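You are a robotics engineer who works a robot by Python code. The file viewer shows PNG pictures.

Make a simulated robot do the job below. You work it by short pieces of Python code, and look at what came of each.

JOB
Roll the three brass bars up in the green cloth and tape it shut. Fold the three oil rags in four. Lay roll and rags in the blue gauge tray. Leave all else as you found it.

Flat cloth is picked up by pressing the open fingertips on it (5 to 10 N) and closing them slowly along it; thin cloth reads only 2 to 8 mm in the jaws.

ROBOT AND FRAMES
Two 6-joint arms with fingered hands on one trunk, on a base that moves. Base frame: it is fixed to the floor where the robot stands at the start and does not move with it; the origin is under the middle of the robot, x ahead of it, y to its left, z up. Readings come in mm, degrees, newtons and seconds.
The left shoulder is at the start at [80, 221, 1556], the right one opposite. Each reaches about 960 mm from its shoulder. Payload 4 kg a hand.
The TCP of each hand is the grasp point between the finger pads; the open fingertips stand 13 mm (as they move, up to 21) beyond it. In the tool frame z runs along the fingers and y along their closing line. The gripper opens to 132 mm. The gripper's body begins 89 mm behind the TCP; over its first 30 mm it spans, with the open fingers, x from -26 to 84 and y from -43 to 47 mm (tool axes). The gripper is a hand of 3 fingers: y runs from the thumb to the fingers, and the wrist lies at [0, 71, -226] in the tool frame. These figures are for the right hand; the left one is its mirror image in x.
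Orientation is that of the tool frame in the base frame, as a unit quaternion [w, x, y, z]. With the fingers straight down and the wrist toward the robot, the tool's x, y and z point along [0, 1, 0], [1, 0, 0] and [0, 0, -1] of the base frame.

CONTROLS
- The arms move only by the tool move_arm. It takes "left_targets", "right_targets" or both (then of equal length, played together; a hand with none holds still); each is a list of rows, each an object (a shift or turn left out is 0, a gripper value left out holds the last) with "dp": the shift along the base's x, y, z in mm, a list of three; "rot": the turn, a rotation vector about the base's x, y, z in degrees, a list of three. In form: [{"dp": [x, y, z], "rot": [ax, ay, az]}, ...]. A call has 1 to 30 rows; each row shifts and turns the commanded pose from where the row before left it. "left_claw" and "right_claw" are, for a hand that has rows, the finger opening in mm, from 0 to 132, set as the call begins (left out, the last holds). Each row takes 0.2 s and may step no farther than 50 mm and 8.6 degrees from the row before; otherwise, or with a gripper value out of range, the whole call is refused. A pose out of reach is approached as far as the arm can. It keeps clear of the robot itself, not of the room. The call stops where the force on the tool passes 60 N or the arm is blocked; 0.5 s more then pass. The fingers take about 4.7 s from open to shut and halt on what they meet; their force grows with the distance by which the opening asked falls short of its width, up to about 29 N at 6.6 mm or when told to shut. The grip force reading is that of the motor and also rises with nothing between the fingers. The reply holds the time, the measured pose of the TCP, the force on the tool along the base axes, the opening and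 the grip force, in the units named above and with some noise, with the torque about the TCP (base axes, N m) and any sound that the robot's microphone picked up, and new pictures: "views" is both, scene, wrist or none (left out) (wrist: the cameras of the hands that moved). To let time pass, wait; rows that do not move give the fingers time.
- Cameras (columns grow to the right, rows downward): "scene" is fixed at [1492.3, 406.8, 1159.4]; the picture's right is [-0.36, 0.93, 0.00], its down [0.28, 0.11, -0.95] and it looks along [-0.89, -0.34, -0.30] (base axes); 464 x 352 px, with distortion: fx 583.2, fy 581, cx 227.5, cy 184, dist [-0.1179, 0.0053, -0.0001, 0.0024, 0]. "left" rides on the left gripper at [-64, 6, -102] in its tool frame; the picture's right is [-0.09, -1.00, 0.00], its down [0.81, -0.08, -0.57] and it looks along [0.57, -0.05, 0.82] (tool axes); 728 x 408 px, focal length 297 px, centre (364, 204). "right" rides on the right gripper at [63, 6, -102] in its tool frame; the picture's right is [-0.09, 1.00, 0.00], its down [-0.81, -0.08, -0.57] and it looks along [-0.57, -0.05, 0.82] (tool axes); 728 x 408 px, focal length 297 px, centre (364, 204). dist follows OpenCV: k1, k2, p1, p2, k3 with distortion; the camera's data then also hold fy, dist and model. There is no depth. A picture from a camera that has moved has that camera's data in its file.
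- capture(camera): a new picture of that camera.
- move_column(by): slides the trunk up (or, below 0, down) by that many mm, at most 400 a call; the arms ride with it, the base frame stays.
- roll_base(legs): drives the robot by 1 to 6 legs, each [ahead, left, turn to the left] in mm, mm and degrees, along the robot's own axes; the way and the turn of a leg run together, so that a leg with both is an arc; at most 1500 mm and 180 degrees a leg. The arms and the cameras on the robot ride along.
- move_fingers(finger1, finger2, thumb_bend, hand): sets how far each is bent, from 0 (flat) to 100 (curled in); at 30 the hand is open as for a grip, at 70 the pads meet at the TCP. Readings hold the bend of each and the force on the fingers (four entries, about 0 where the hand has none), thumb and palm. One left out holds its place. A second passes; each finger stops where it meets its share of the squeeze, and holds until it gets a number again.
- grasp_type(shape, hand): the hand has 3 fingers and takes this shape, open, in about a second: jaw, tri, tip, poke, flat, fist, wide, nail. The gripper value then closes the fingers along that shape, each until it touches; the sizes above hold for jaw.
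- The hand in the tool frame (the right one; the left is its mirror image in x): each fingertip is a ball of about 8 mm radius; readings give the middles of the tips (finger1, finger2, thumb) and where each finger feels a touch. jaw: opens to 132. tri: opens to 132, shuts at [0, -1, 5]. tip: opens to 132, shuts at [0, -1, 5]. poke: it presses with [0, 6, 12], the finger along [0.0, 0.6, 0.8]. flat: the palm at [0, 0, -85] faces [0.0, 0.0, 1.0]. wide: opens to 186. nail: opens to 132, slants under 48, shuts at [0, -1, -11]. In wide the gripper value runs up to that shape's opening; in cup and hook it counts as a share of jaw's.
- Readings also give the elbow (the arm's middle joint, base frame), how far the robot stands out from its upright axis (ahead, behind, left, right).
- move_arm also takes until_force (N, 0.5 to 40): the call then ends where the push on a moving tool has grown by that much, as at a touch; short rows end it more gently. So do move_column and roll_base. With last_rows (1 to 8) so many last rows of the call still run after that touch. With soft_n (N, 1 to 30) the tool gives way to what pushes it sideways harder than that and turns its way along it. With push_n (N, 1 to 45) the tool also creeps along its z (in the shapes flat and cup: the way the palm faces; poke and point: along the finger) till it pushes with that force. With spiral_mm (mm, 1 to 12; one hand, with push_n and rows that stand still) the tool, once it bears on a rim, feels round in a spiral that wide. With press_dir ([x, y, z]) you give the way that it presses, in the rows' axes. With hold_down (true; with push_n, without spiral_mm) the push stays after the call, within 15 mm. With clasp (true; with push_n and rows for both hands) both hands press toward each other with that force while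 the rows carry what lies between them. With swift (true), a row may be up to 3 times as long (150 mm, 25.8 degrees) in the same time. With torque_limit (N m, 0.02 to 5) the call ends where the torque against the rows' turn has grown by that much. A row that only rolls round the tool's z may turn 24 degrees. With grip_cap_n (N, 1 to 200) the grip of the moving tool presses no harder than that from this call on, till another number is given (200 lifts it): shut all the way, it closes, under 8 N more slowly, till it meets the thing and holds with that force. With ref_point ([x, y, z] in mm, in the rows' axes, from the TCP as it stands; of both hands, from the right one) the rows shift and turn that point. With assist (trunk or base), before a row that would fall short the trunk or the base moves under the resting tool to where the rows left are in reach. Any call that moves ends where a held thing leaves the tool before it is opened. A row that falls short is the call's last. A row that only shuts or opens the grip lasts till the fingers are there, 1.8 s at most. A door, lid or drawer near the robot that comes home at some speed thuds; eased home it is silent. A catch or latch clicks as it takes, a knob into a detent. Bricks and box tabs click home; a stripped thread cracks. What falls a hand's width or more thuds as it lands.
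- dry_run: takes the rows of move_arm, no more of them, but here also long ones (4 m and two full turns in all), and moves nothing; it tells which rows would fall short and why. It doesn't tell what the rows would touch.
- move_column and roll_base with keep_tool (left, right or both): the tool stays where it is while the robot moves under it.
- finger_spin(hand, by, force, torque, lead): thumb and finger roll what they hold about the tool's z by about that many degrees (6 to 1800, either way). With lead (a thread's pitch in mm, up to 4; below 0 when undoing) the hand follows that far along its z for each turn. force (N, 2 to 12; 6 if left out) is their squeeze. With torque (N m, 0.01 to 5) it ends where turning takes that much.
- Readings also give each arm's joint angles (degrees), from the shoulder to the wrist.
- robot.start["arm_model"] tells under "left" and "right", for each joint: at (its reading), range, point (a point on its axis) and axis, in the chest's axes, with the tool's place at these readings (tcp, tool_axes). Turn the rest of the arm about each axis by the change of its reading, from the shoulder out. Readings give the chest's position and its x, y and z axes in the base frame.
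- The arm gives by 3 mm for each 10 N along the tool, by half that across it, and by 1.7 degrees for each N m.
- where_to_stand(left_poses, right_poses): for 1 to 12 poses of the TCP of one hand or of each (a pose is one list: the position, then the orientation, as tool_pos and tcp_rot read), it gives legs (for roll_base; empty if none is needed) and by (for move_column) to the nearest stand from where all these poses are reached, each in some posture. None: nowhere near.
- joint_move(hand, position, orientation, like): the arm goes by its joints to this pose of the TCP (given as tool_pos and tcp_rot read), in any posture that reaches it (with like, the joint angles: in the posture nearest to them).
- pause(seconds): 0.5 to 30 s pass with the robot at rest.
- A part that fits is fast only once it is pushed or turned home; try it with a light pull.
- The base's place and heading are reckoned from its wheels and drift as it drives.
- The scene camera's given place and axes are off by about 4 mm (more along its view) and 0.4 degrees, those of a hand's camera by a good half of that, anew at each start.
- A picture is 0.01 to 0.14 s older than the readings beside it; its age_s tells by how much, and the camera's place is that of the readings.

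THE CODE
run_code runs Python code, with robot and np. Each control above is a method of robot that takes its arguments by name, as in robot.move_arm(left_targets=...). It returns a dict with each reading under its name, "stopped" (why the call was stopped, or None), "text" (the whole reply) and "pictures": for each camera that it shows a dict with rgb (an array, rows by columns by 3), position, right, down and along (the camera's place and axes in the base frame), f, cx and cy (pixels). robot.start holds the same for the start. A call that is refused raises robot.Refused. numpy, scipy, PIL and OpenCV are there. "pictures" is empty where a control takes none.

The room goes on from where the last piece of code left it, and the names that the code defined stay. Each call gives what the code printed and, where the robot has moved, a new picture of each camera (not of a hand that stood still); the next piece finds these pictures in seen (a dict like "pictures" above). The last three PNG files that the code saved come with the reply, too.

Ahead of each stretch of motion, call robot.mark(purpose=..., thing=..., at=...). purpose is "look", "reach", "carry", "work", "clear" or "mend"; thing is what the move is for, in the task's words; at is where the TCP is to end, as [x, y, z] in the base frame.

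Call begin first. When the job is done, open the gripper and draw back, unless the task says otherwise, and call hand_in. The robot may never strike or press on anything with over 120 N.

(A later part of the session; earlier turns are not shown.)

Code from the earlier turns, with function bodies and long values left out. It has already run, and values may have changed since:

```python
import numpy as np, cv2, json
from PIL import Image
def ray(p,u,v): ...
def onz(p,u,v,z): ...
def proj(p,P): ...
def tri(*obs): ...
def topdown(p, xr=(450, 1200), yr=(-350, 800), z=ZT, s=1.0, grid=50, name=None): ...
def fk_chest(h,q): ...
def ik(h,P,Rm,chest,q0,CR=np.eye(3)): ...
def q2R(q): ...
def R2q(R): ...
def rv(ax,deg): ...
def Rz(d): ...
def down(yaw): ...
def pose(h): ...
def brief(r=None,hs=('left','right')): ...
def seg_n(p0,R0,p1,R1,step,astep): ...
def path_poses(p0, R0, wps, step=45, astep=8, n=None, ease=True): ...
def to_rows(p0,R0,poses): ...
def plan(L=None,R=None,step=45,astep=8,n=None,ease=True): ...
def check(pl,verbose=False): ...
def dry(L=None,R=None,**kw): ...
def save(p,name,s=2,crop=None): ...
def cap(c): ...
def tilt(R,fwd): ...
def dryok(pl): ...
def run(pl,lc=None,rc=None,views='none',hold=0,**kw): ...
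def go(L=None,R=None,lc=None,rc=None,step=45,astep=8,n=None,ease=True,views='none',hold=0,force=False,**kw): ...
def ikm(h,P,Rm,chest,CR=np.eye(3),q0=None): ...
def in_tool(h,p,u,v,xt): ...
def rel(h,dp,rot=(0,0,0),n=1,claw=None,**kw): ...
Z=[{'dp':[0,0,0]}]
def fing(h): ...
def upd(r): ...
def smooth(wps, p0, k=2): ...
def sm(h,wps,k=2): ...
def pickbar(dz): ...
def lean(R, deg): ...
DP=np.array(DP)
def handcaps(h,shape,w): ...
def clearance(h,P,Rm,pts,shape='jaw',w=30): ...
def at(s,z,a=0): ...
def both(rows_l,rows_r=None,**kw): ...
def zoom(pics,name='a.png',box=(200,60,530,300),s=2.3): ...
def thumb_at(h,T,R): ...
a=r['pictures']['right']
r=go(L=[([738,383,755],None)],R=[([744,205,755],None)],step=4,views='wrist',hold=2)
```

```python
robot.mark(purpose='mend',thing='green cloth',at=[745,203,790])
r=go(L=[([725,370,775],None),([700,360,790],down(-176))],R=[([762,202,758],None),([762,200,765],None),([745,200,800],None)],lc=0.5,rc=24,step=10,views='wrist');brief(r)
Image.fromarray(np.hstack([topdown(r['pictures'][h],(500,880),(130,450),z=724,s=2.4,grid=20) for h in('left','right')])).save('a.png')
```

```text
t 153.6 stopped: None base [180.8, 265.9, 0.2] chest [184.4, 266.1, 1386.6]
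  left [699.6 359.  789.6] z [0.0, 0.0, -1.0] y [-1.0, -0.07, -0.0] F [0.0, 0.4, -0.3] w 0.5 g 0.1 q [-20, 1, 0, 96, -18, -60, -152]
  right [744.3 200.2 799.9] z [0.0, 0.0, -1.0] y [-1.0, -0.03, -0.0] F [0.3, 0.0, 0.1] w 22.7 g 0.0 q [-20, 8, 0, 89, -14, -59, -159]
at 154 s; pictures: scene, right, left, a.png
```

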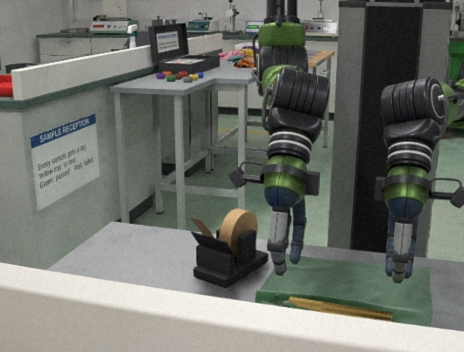

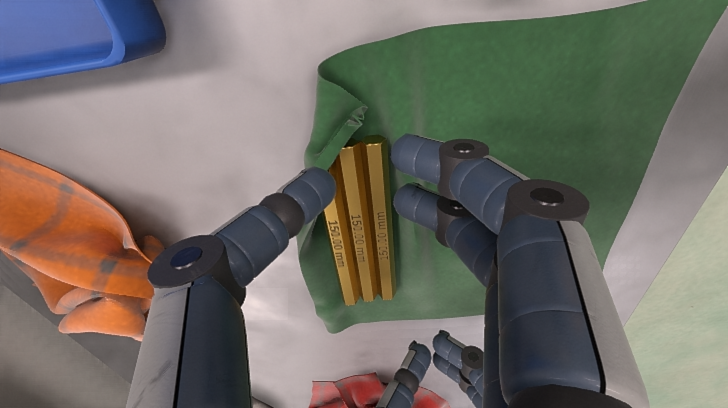

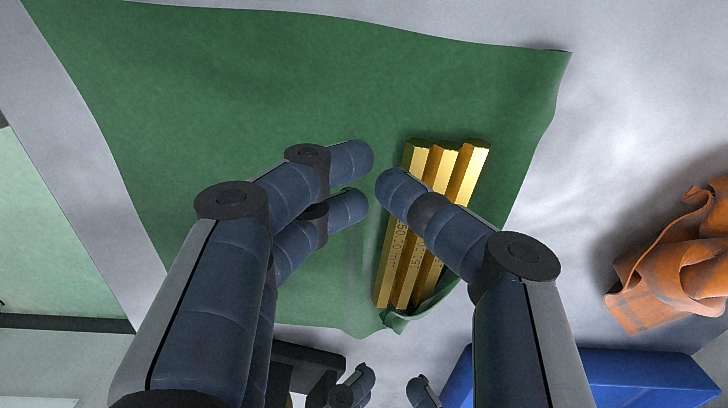

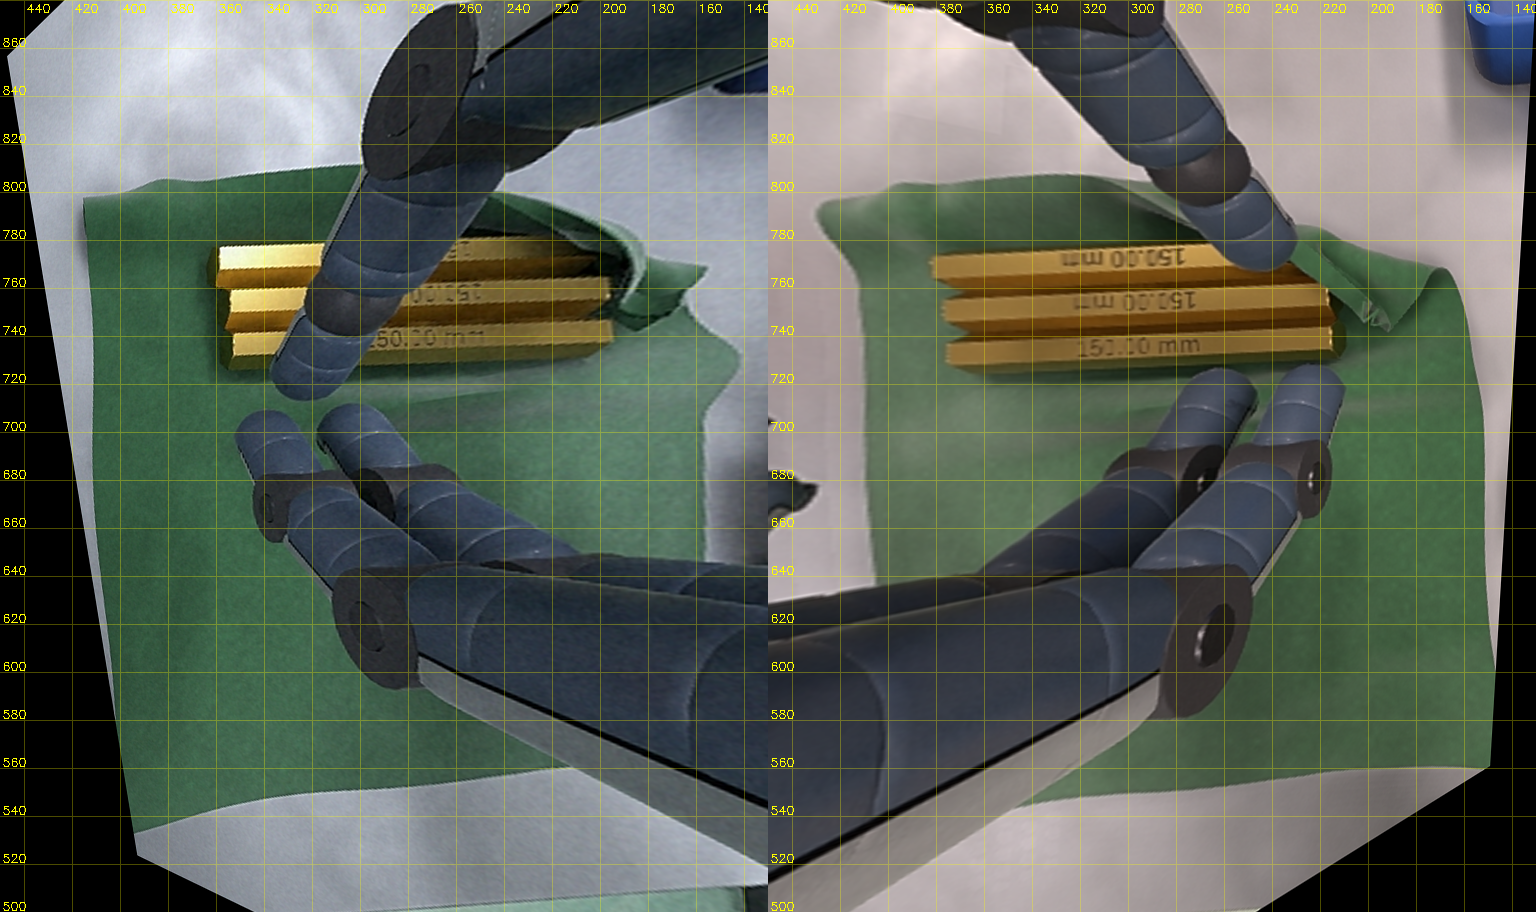

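```python
robot.mark(purpose='work',thing='brass bars',at=[722,288,736])
Rq=lean(down(-177),7)
Lw=sm('left',[([700,300,785],Rq),([703,288,760],Rq),([703,288,741],Rq)])
Rw=sm('right',[([680,205,830],down(182)),([590,205,830],down(180)),([570,200,800],down(178))])
pl=plan(L=Lw,R=Rw);print([round(clearance('right',p,R,DP,'jaw',30)) for p,R in pl['right']])
r=go(L=Lw,R=Rw,rc=50,step=25)
r=upd(robot.move_arm(left_targets=Z*3,push_n=7));brief(r);fing('left')
yax=pose('left')[1][:,0]
r=upd(robot.move_arm(left_targets=[{'dp':[3,0.15,0],'rot':[float(v) for v in -yax*0.5]}]*6+Z*2,left_claw=37,push_n=7,views='wrist'));brief(r);fing('left')
Image.fromarray(np.hstack([topdown(p,(500,880),(130,450),z=724,s=2.4,grid=20) for p in(r['pictures']['left'],cap('right'))])).save('a.png')
```

```text
[74, 78, 71, 69, 76, 72]
t 157.1 stopped: None base [180.8, 265.9, 0.2] chest [183.3, 265.6, 1386.7]
  left [704.3 288.3 734.4] z [0.12, 0.0, -0.99] y [-0.99, -0.05, -0.12] F [0.0, 0.4, 0.9] w 0.0 g 28.9 q [-30, 4, 0, 82, -32, -49, -133]
  right [569.8 199.5 800. ] z [0.0, 0.0, -1.0] y [-1.0, 0.04, -0.0] F [-0.3, -0.2, 0.2] w 49.1 g 0.1 q [-34, -15, 0, 113, -24, -66, -141]
   tips [[-12.2, -0.8, 2.7], [12.2, -1.2, 3.0], [0.5, -1.1, -0.3]] ff [0.1, 0.0, 0.0, 0.1, 0.0, 0.0] touch None T [-0.08, -0.01, -0.02]
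t 159.4 stopped: None base [180.8, 265.9, 0.2] chest [182.4, 265.5, 1386.7]
  left [721.8 288.3 736.7] z [0.07, 0.0, -1.0] y [-1.0, -0.05, -0.07] F [-3.2, 0.3, 6.8] w 38.5 g 0.0 q [-28, 8, 0, 78, -28, -50, -137]
  right [569.6 199.4 800.1] z [0.0, 0.0, -1.0] y [-1.0, 0.04, -0.0] F [-0.2, -0.1, 0.5] w 49.1 g 0.1 q [-34, -15, 0, 113, -24, -66, -141]
   tips [[-12.3, 28.0, 5.8], [11.6, 27.5, 6.2], [-0.3, -27.8, 4.4]] ff [0.1, 0.0, 0.1, 0.1, 2.4, 0.1] touch [None, None, [-0.6, -35.3, 8.9]] T [-0.09, -0.04, -0.02]
at 160 s; pictures: scene, right, left, a.png
```

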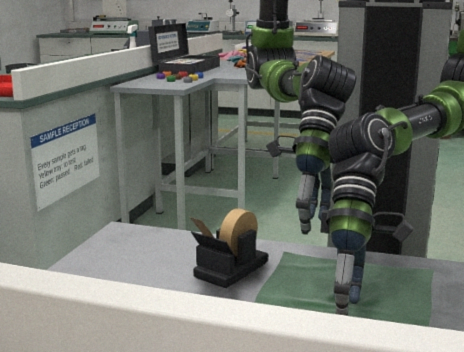

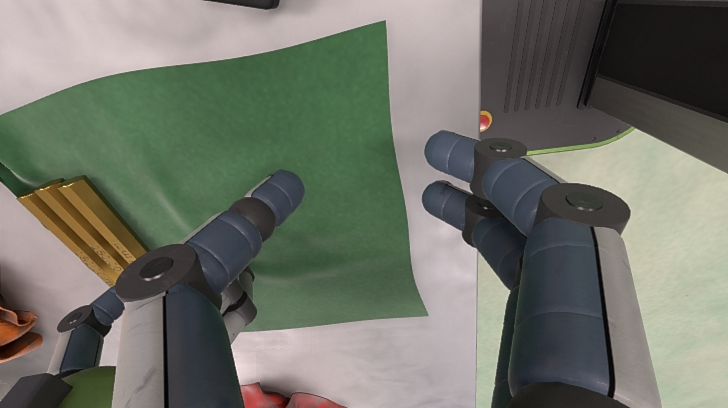

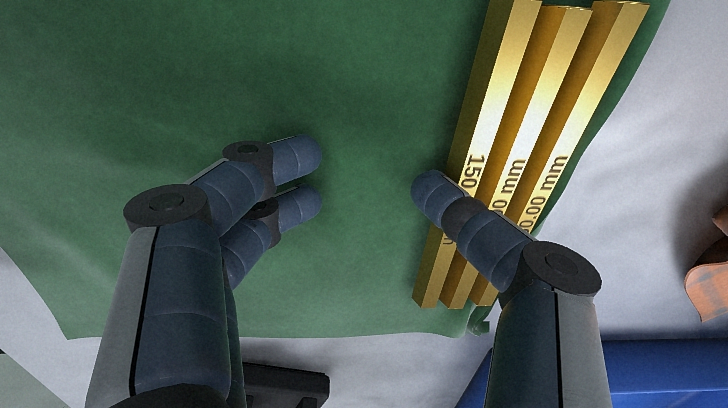

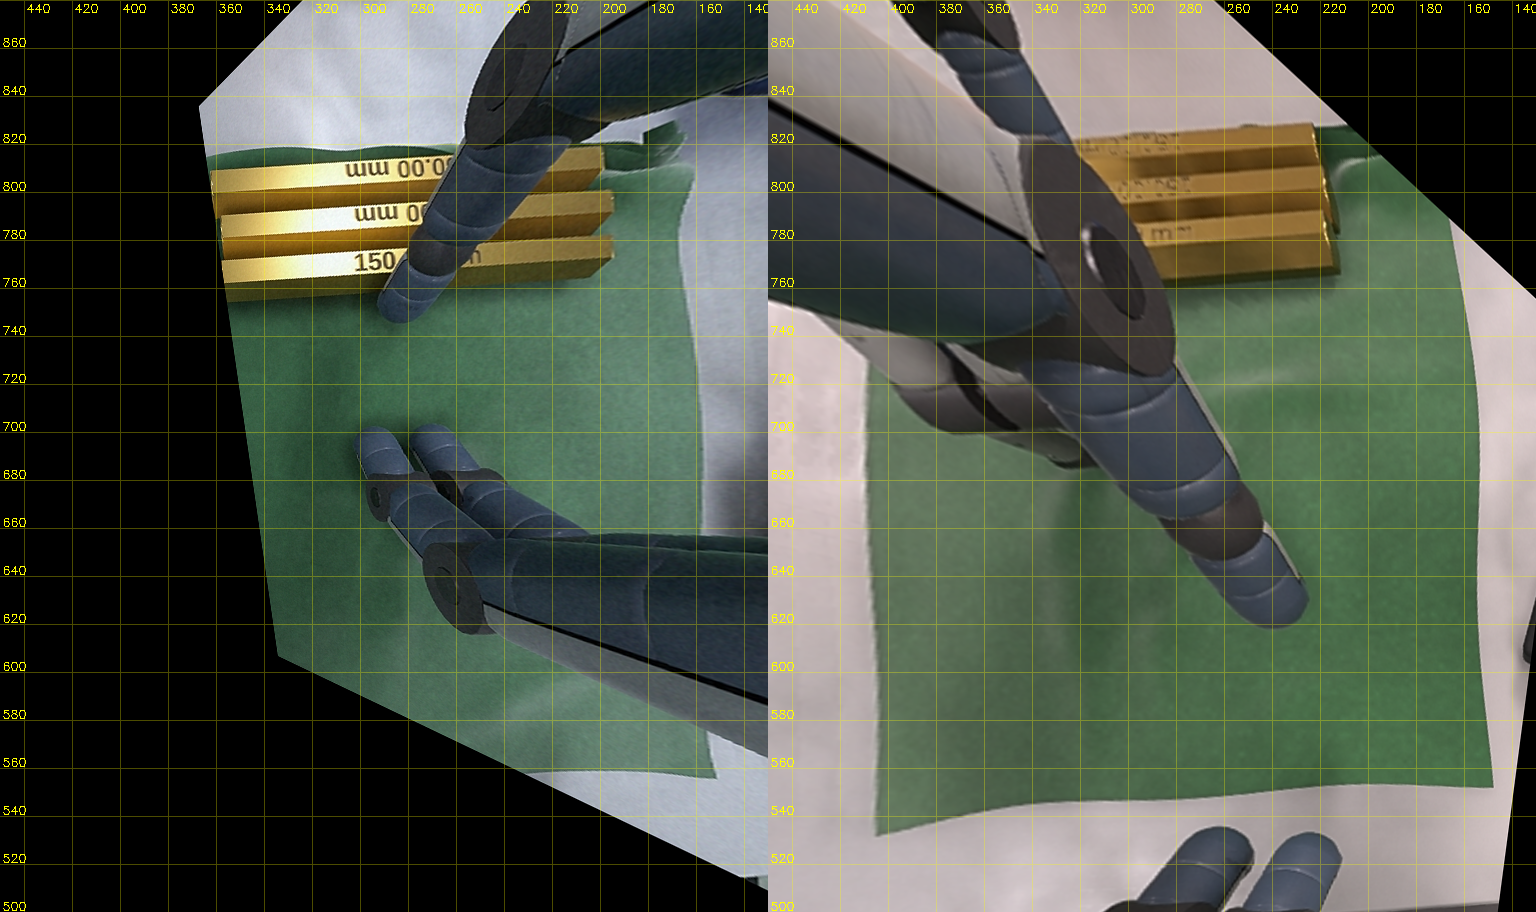

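```python
robot.mark(purpose='reach',thing='near edge of the green cloth',at=[569,203,736])
Lw=sm('left',[([716,288,765],lean(down(-177),4)),([640,340,825],down(-176)),([558,368,832],down(-174))])
r=go(L=Lw,R=[([569,203,832],down(182))],lc=24,rc=24,step=35)
r=upd(robot.move_column(by=-72));brief(r)
pr={h:cap(h) for h in('left','right')}
Image.fromarray(np.hstack([topdown(pr[h],(480,700),(130,450),z=722,s=2.4,grid=20) for h in('left','right')])).save('a.png')
```

```text
t 163.5 stopped: None base [180.9, 265.9, 0.2] chest [182.7, 266.1, 1314.3]
  left [558.4 368.6 757.3] z [0.01, -0.0, -1.0] y [-0.99, -0.11, -0.01] F [-0.2, 0.3, -0.4] w 24.5 g 0.0 q [-29, -19, 0, 121, -24, -69, -143]
  right [569.2 203.3 761.3] z [0.0, -0.0, -1.0] y [-1.0, -0.04, 0.0] F [0.4, -0.1, 0.9] w 24.1 g 0.1 q [-34, -15, 0, 118, -21, -70, -148]
at 163 s; pictures: scene, right, left, a.png
```

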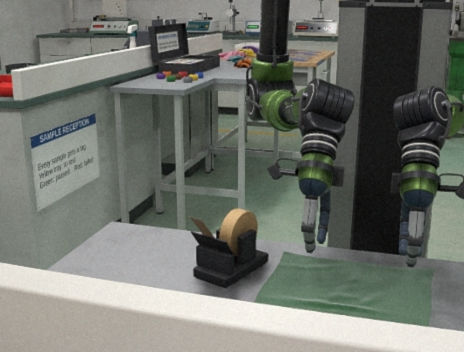

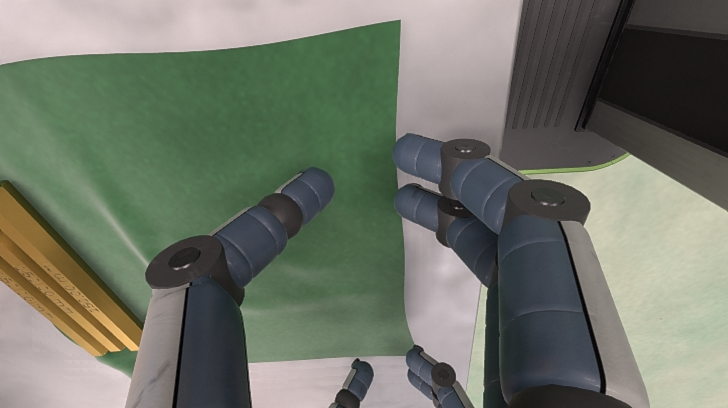

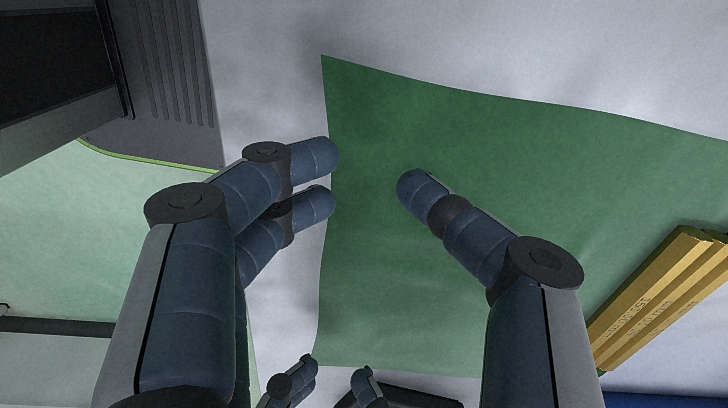

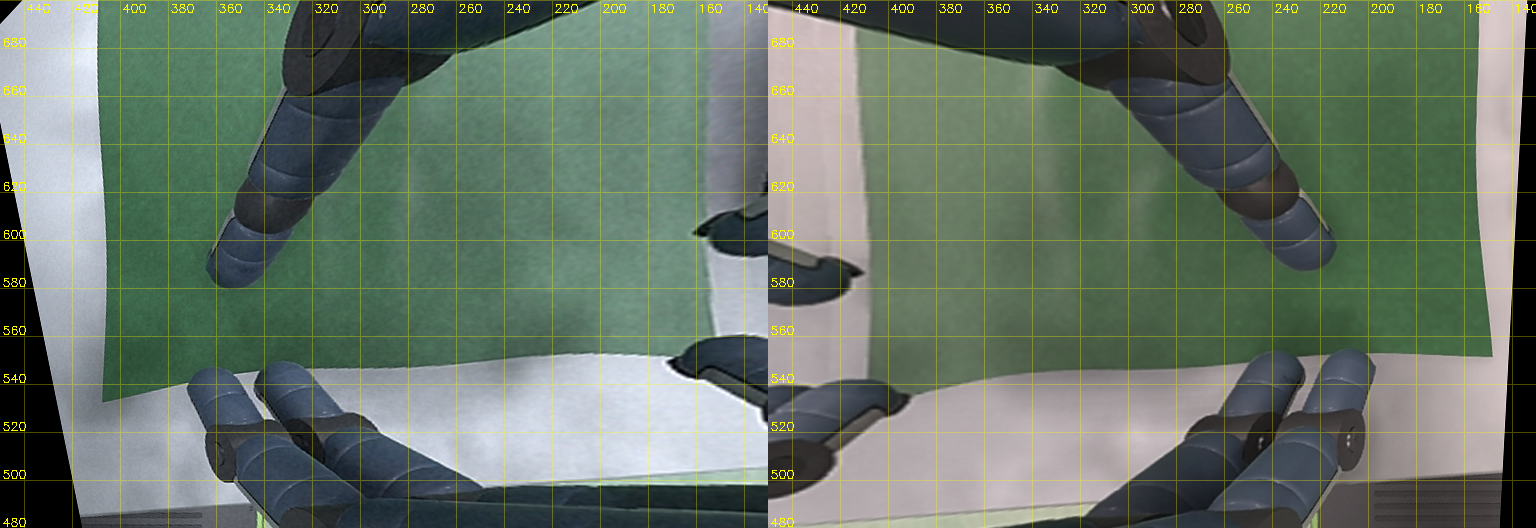

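```python
r=go(L=[([558,368.6,738.5],None)],R=[([569,203.3,738.5],None)],step=13)
r=both(Z*3,push_n=7)
robot.mark(purpose='work',thing='green cloth',at=[900,205,790])
r=both([[2.5,0,0]]*4+Z*3,left_claw=0,right_claw=0,push_n=7);brief(r)
r=both([[3,0,10],[8,0,16],[14,0,18]],views='wrist');brief(r)
zoom([r['pictures']['left'],r['pictures']['right']],box=(150,0,580,408),s=1.8)
save(cap('scene'),'b.png',6,(250,200,464,335))
```

```text
>> ['left_mean force: [-0.34, 0.42, 3.99]', 'right_mean force: [0.09, -0.24, 5.27]']
  >> ['left_mean force: [-0.45, -0.41, 7.91]', 'right_mean force: [-0.38, 0.87, 7.49]']
t 167.7 stopped: None base [180.8, 265.9, 0.2] chest [182.0, 266.1, 1314.3]
  left [568.1 368.  734.9] z [0.01, -0.0, -1.0] y [-0.99, -0.11, -0.01] F [0.0, -2.4, 5.8] w 0.0 g 28.8 q [-28, -18, 0, 117, -24, -65, -142]
  right [578.8 203.9 734.9] z [0.0, -0.0, -1.0] y [-1.0, -0.04, -0.0] F [-0.8, 2.4, 6.5] w 0.0 g 29.0 q [-32, -14, 0, 113, -21, -65, -147]
t 169.1 stopped: None base [180.9, 265.9, 0.2] chest [183.1, 266.1, 1314.3]
  left [593.1 368.2 776. ] z [0.01, -0.0, -1.0] y [-0.99, -0.11, -0.01] F [-0.1, -3.9, -0.1] w 0.0 g 29.1 q [-26, -14, 0, 120, -21, -72, -148]
  right [604.1 204.2 776.1] z [0.0, -0.0, -1.0] y [-1.0, -0.04, 0.0] F [-0.4, 4.2, 0.2] w 0.0 g 29.6 q [-30, -10, 0, 117, -18, -71, -152]
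at 169 s; pictures: scene, right, left, a.png, b.png
```

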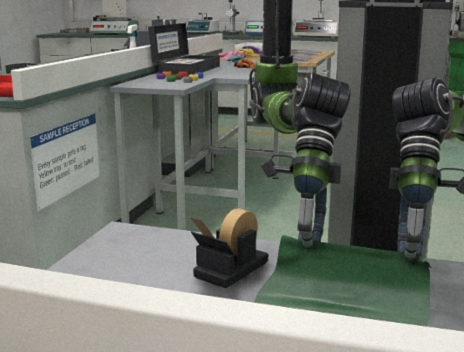

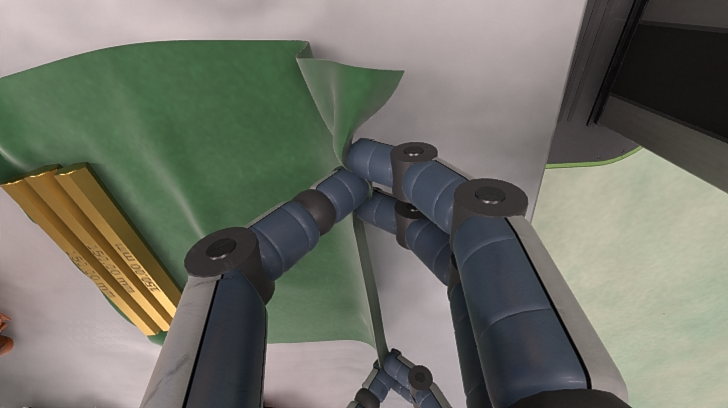

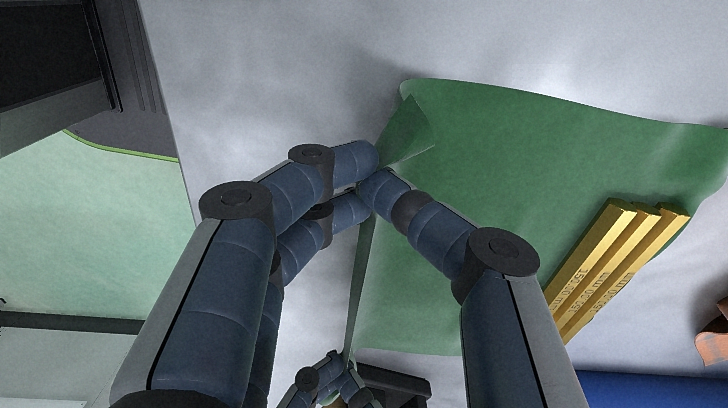

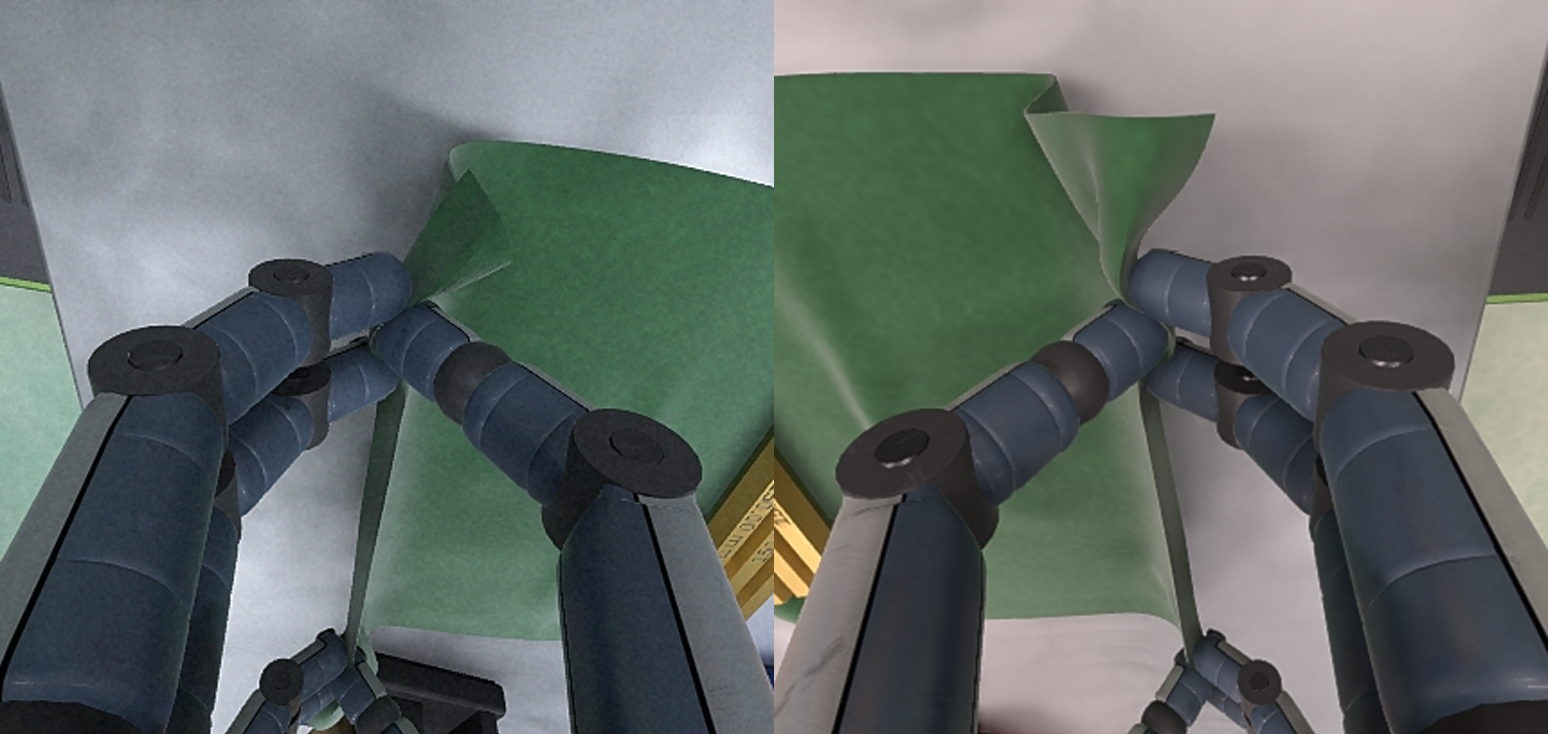

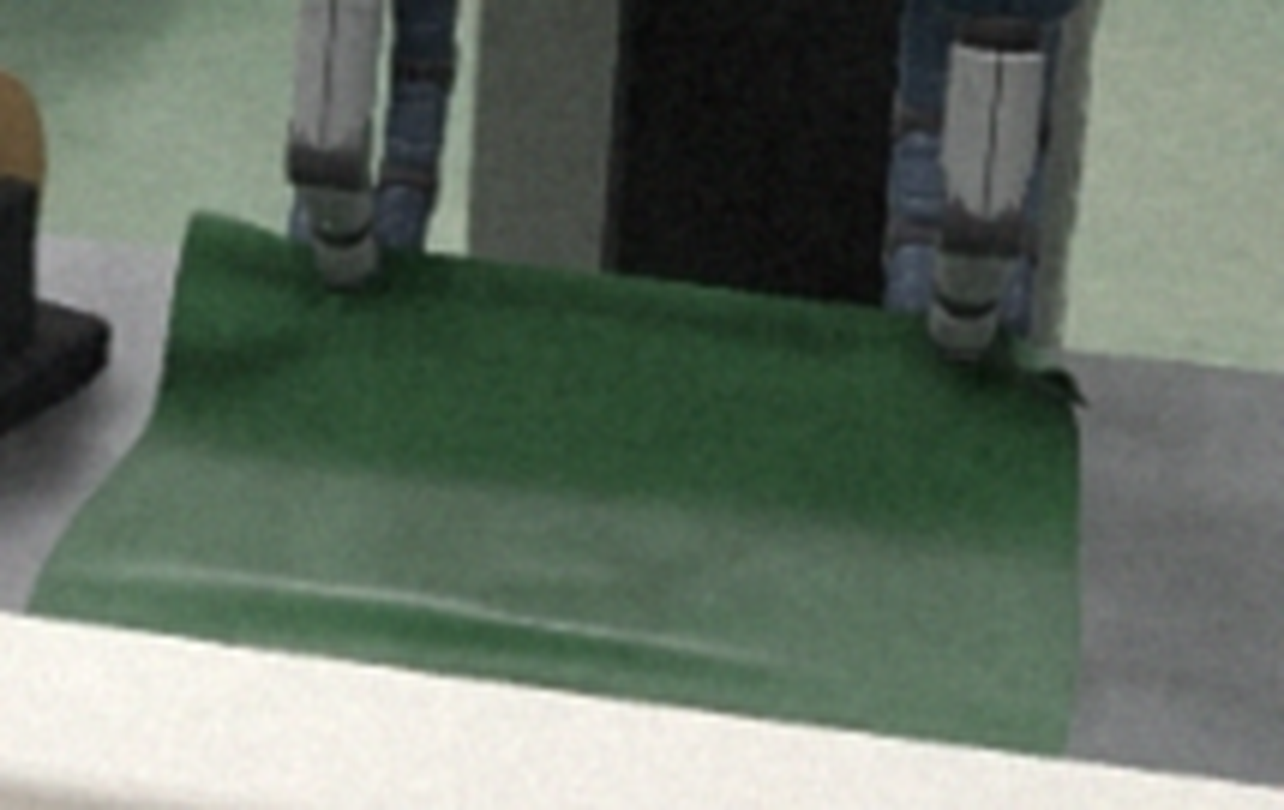

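```python
def arc(h,y0,y1,pts,R0,tl):
    out=[]
    for i,(x,z) in enumerate(pts):
        f=(i+1)/len(pts); out.append(([x,y0+(y1-y0)*f,z],tilt(R0,tl*f)))
    return out
pts=[(625,815),(690,850),(770,850),(850,815),(900,790)]
Lw=sm('left',arc('left',365,381,pts,down(-176),12));Rw=sm('right',arc('right',206,222,[(x+8,z) for x,z in pts],down(183),12))
pl=plan(L=Lw,R=Rw,step=25);print(check(pl),min(clearance('right',p,R,DP,'jaw',0) for p,R in pl['right']))
r=go(L=Lw,R=Rw,step=25,views='wrist');brief(r)
zoom([r['pictures']['left'],r['pictures']['right']],box=(0,0,728,408),s=1.1)
Image.fromarray(np.hstack([topdown(r['pictures'][h],(680,980),(130,450),z=730,s=2.4,grid=20) for h in('left','right')])).save('b.png')
```

```text
True 57.1864975921886
t 173.1 stopped: None base [180.8, 265.9, 0.2] chest [185.4, 266.2, 1314.4]
  left [899.8 381.9 789.5] z [0.21, -0.0, -0.98] y [-0.98, -0.07, -0.2] F [0.0, 0.1, -0.4] w 0.0 g 29.0 q [-12, 24, 0, 74, -16, -48, -159]
  right [907.6 221.5 789.2] z [0.21, -0.0, -0.98] y [-0.98, -0.05, -0.2] F [-0.4, -0.1, -0.2] w 0.0 g 28.7 q [-18, 28, 0, 67, -17, -46, -159]
at 173 s; pictures: scene, right, left, a.png, b.png
```

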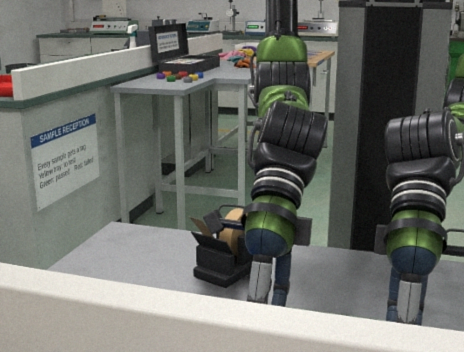

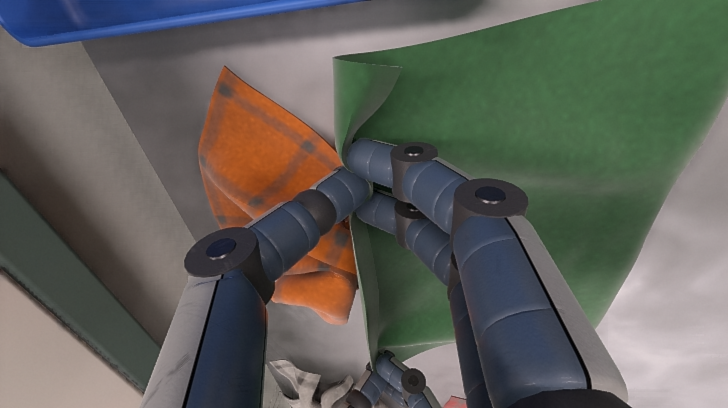

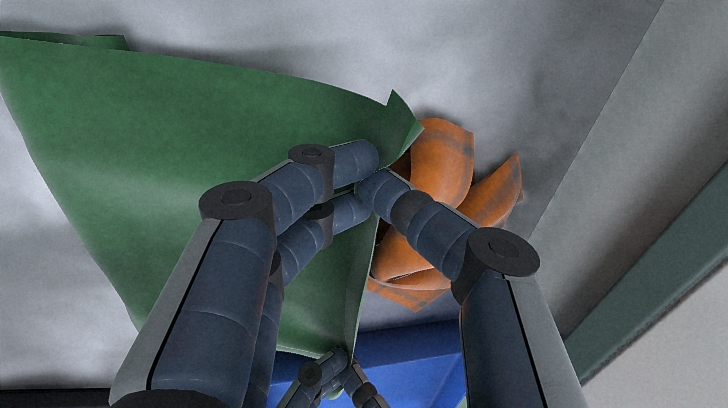

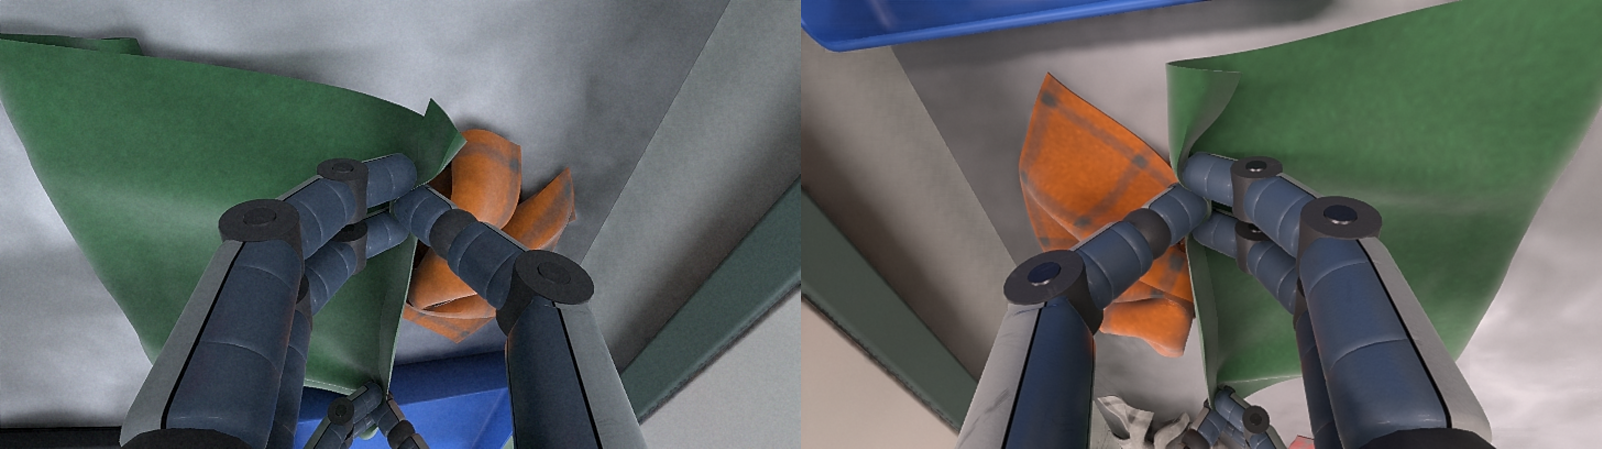

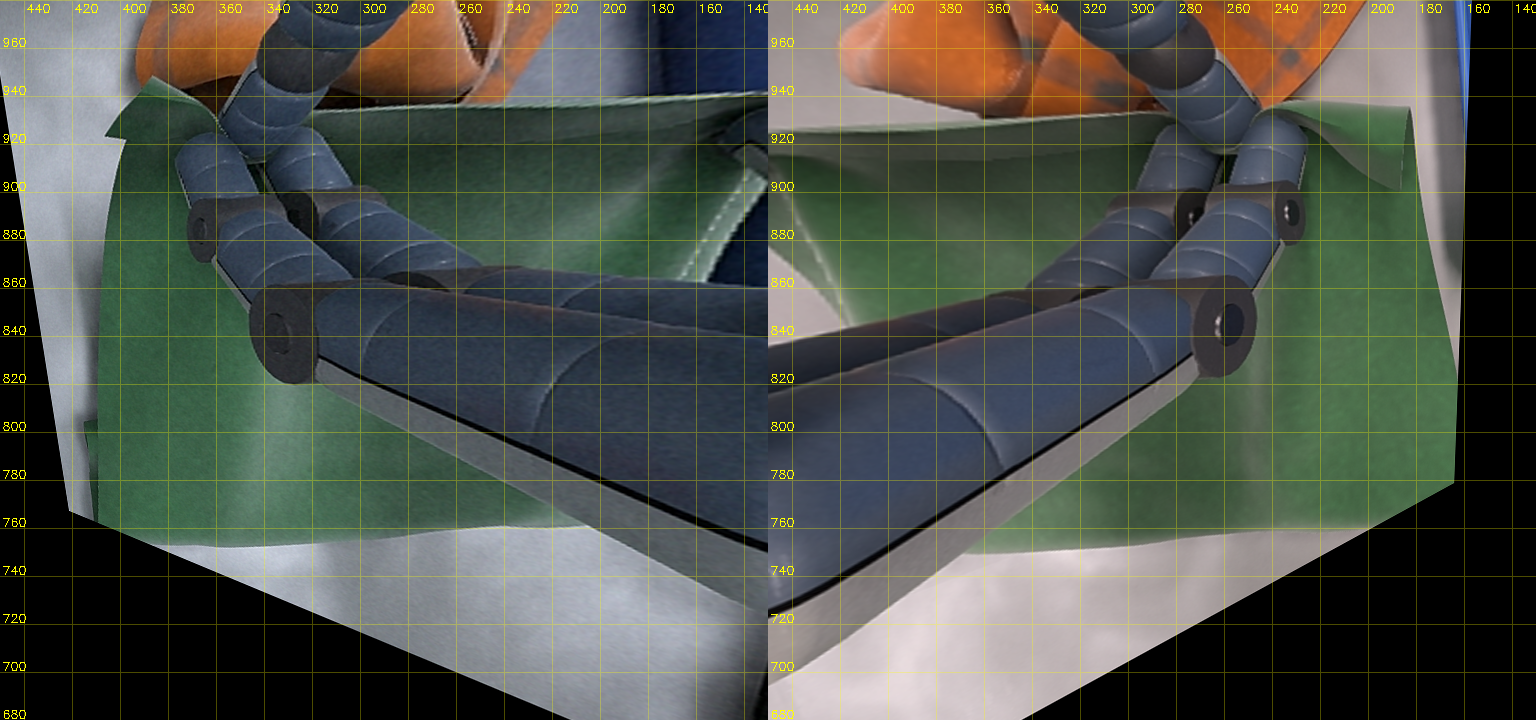

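```python
r=go(L=[([908,382,768],None),([912,382,750],None)],R=[([916,221,768],None),([920,221,750],None)],step=14);brief(r)
robot.mark(purpose='clear',thing='green cloth',at=[900,221,830])
r=both([[1,0,0],[3,0,0],[8,0,1],[10,0,3],[8,0,14],[0,0,25],[-20,0,25]],left_claw=30,right_claw=30,views='wrist');brief(r)
zoom([r['pictures']['left'],r['pictures']['right']],box=(0,0,728,408),s=1.1)
Image.fromarray(np.hstack([topdown(r['pictures'][h],(680,980),(130,450),z=730,s=2.4,grid=20) for h in('left','right')])).save('b.png')
```

```text
t 174.6 stopped: None base [180.8, 265.9, 0.2] chest [185.6, 266.2, 1314.4]
  left [911.9 381.2 749.9] z [0.21, -0.0, -0.98] y [-0.98, -0.07, -0.2] F [-0.6, -0.1, 0.1] w 0.0 g 29.2 q [-12, 26, 0, 64, -18, -40, -156]
  right [920.8 220.7 750.3] z [0.21, -0.0, -0.98] y [-0.98, -0.05, -0.2] F [-0.3, 0.9, -0.4] w 0.0 g 28.7 q [-18, 32, 0, 55, -20, -38, -156]
t 176.5 stopped: None base [180.8, 265.9, 0.2] chest [185.7, 266.2, 1314.4]
  left [921.6 381.7 817.1] z [0.21, -0.0, -0.98] y [-0.98, -0.07, -0.2] F [0.2, 0.7, -0.6] w 31.3 g 0.0 q [-11, 28, 0, 73, -15, -50, -160]
  right [930.5 220.9 817.6] z [0.21, -0.0, -0.98] y [-0.98, -0.05, -0.2] F [0.2, -0.4, -0.1] w 30.6 g 0.0 q [-18, 32, 0, 65, -16, -48, -161]
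at 177 s; pictures: scene, right, left, a.png, b.png
```

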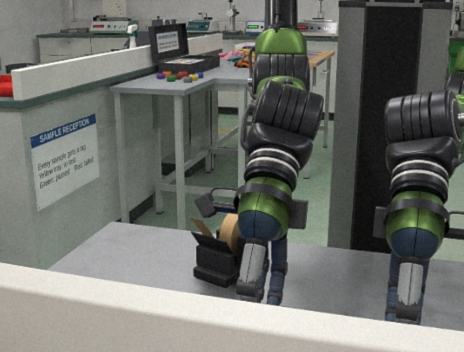

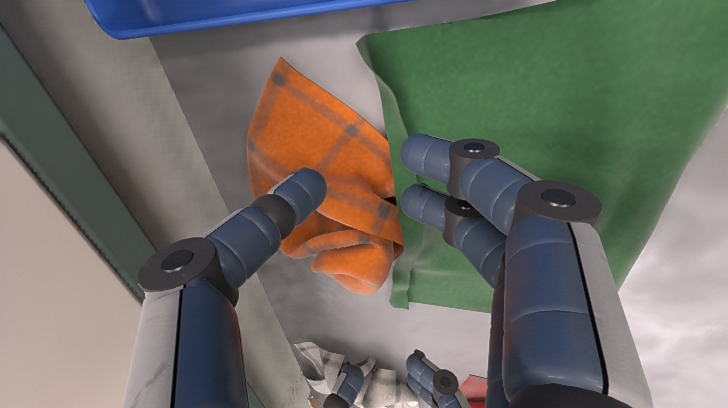

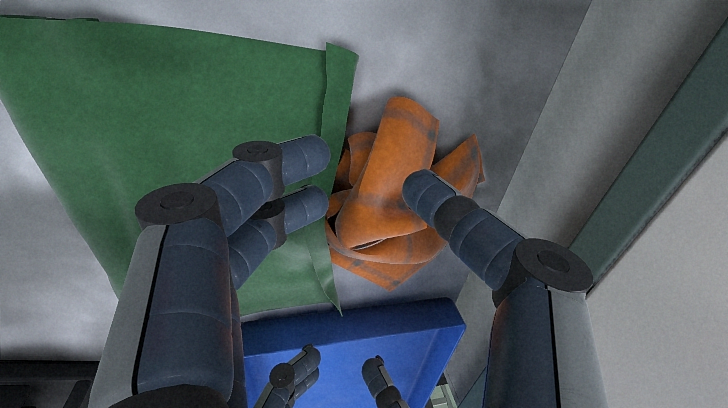

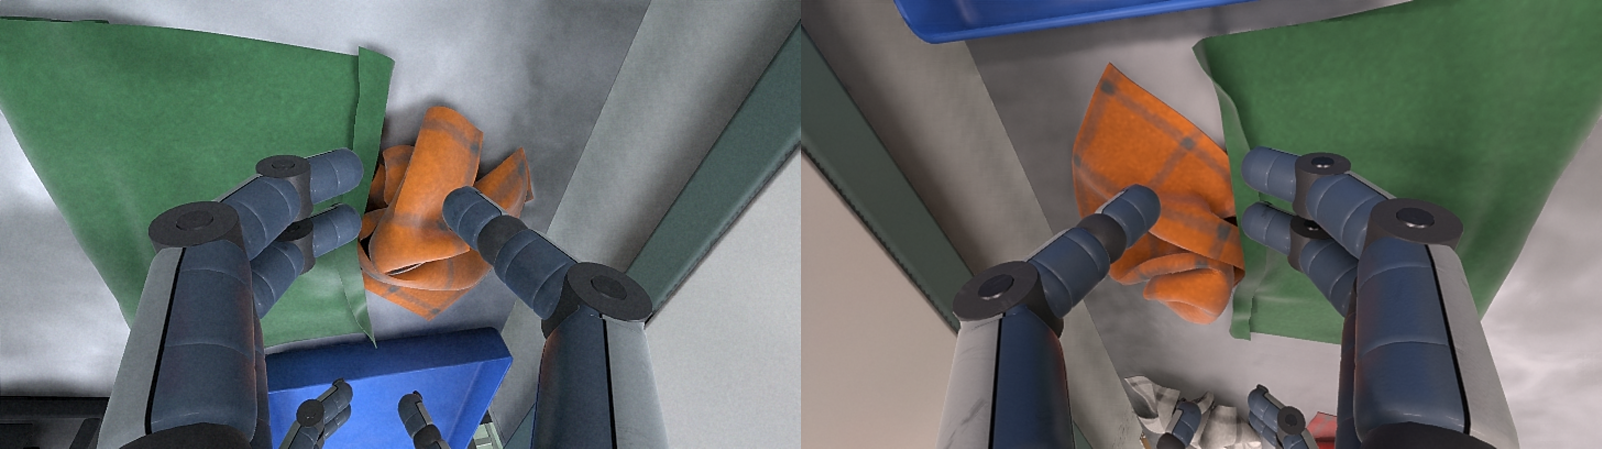

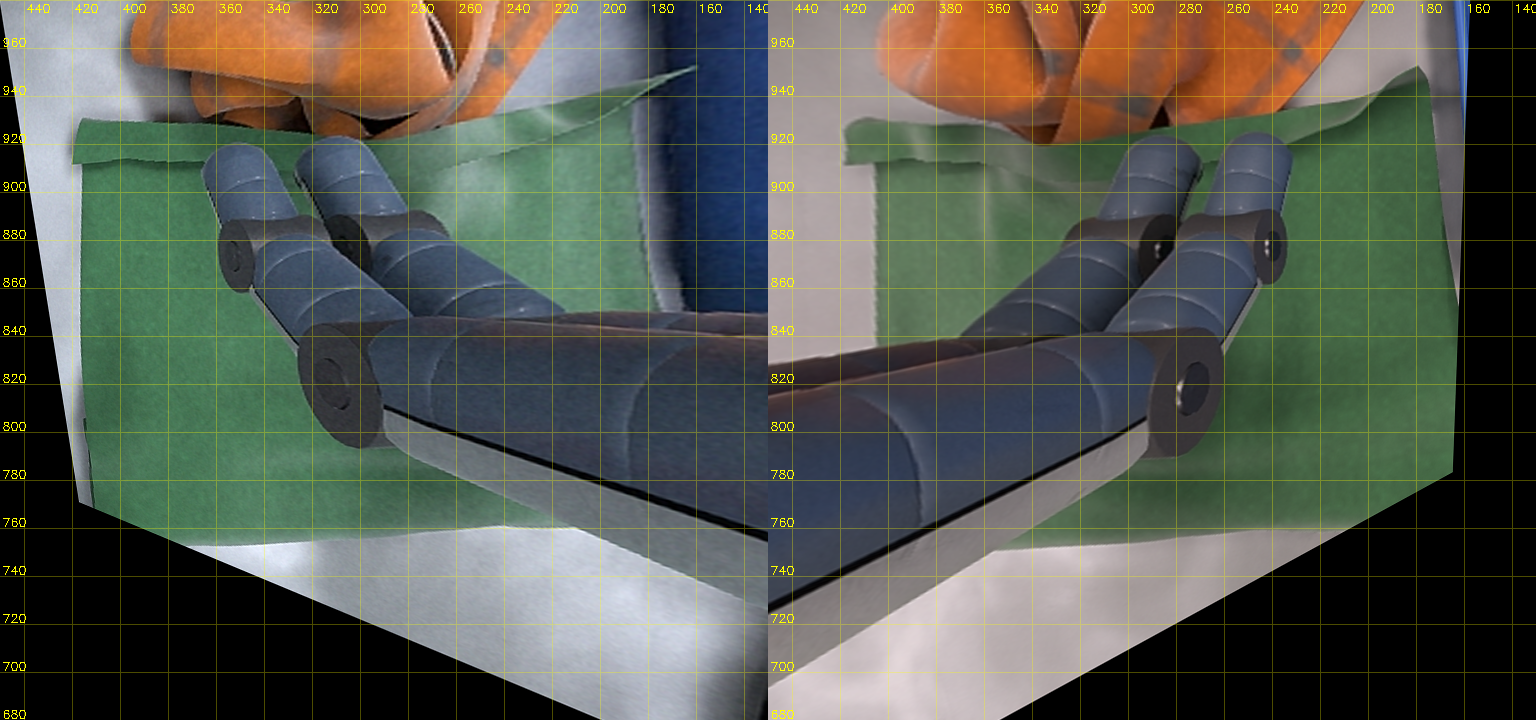

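```python
robot.mark(purpose='reach',thing='bars in the green cloth',at=[786,288,736])
Rg=lean(down(-176.5),1.5)
Lw=sm('left',[([830,330,815],down(-176)),([787,288,790],Rg),([787,288,762],Rg)])
Rw=sm('right',[([860,150,850],down(183)),([800,120,850],down(182))])
pl=plan(L=Lw,R=Rw,step=25);print(check(pl),min(clearance('right',p,R,DP,'jaw',60) for p,R in pl['right']))
r=go(L=Lw,R=Rw,lc=76,rc=70,step=25,views='wrist');brief(r)
Image.fromarray(np.hstack([topdown(r['pictures'][h],(680,980),(130,450),z=730,s=2.4,grid=20) for h in('left','right')])).save('b.png')
```

```text
IK short right 6 [829. 134. 850.] [ -10.   22.    0.   91.   -6.  -73. -172.] 4
  IK short right 7 [810. 125. 850.] [ -10.   19.    0.   95.   -6.  -74. -172.] 6
  IK short right 8 [800. 120. 850.] [  -9.   17.    0.   97.   -6.  -75. -172.] 7
False 26.801085091196377
t 179.1 stopped: None base [180.8, 265.9, 0.2] chest [185.1, 265.6, 1314.3]
  left [787.3 288.1 762.4] z [0.03, 0.01, -1.0] y [-1.0, -0.06, -0.03] F [-0.2, 0.0, 0.0] w 75.2 g 0.0 q [-24, 17, 0, 82, -21, -63, -149]
  right [800.1 121.7 850.2] z [0.01, 0.0, -1.0] y [-1.0, -0.03, -0.01] F [0.3, 0.1, 0.2] w 69.8 g 0.1 q [-9, 17, 0, 98, -5, -75, -173]
at 179 s; pictures: scene, right, left, b.png
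```

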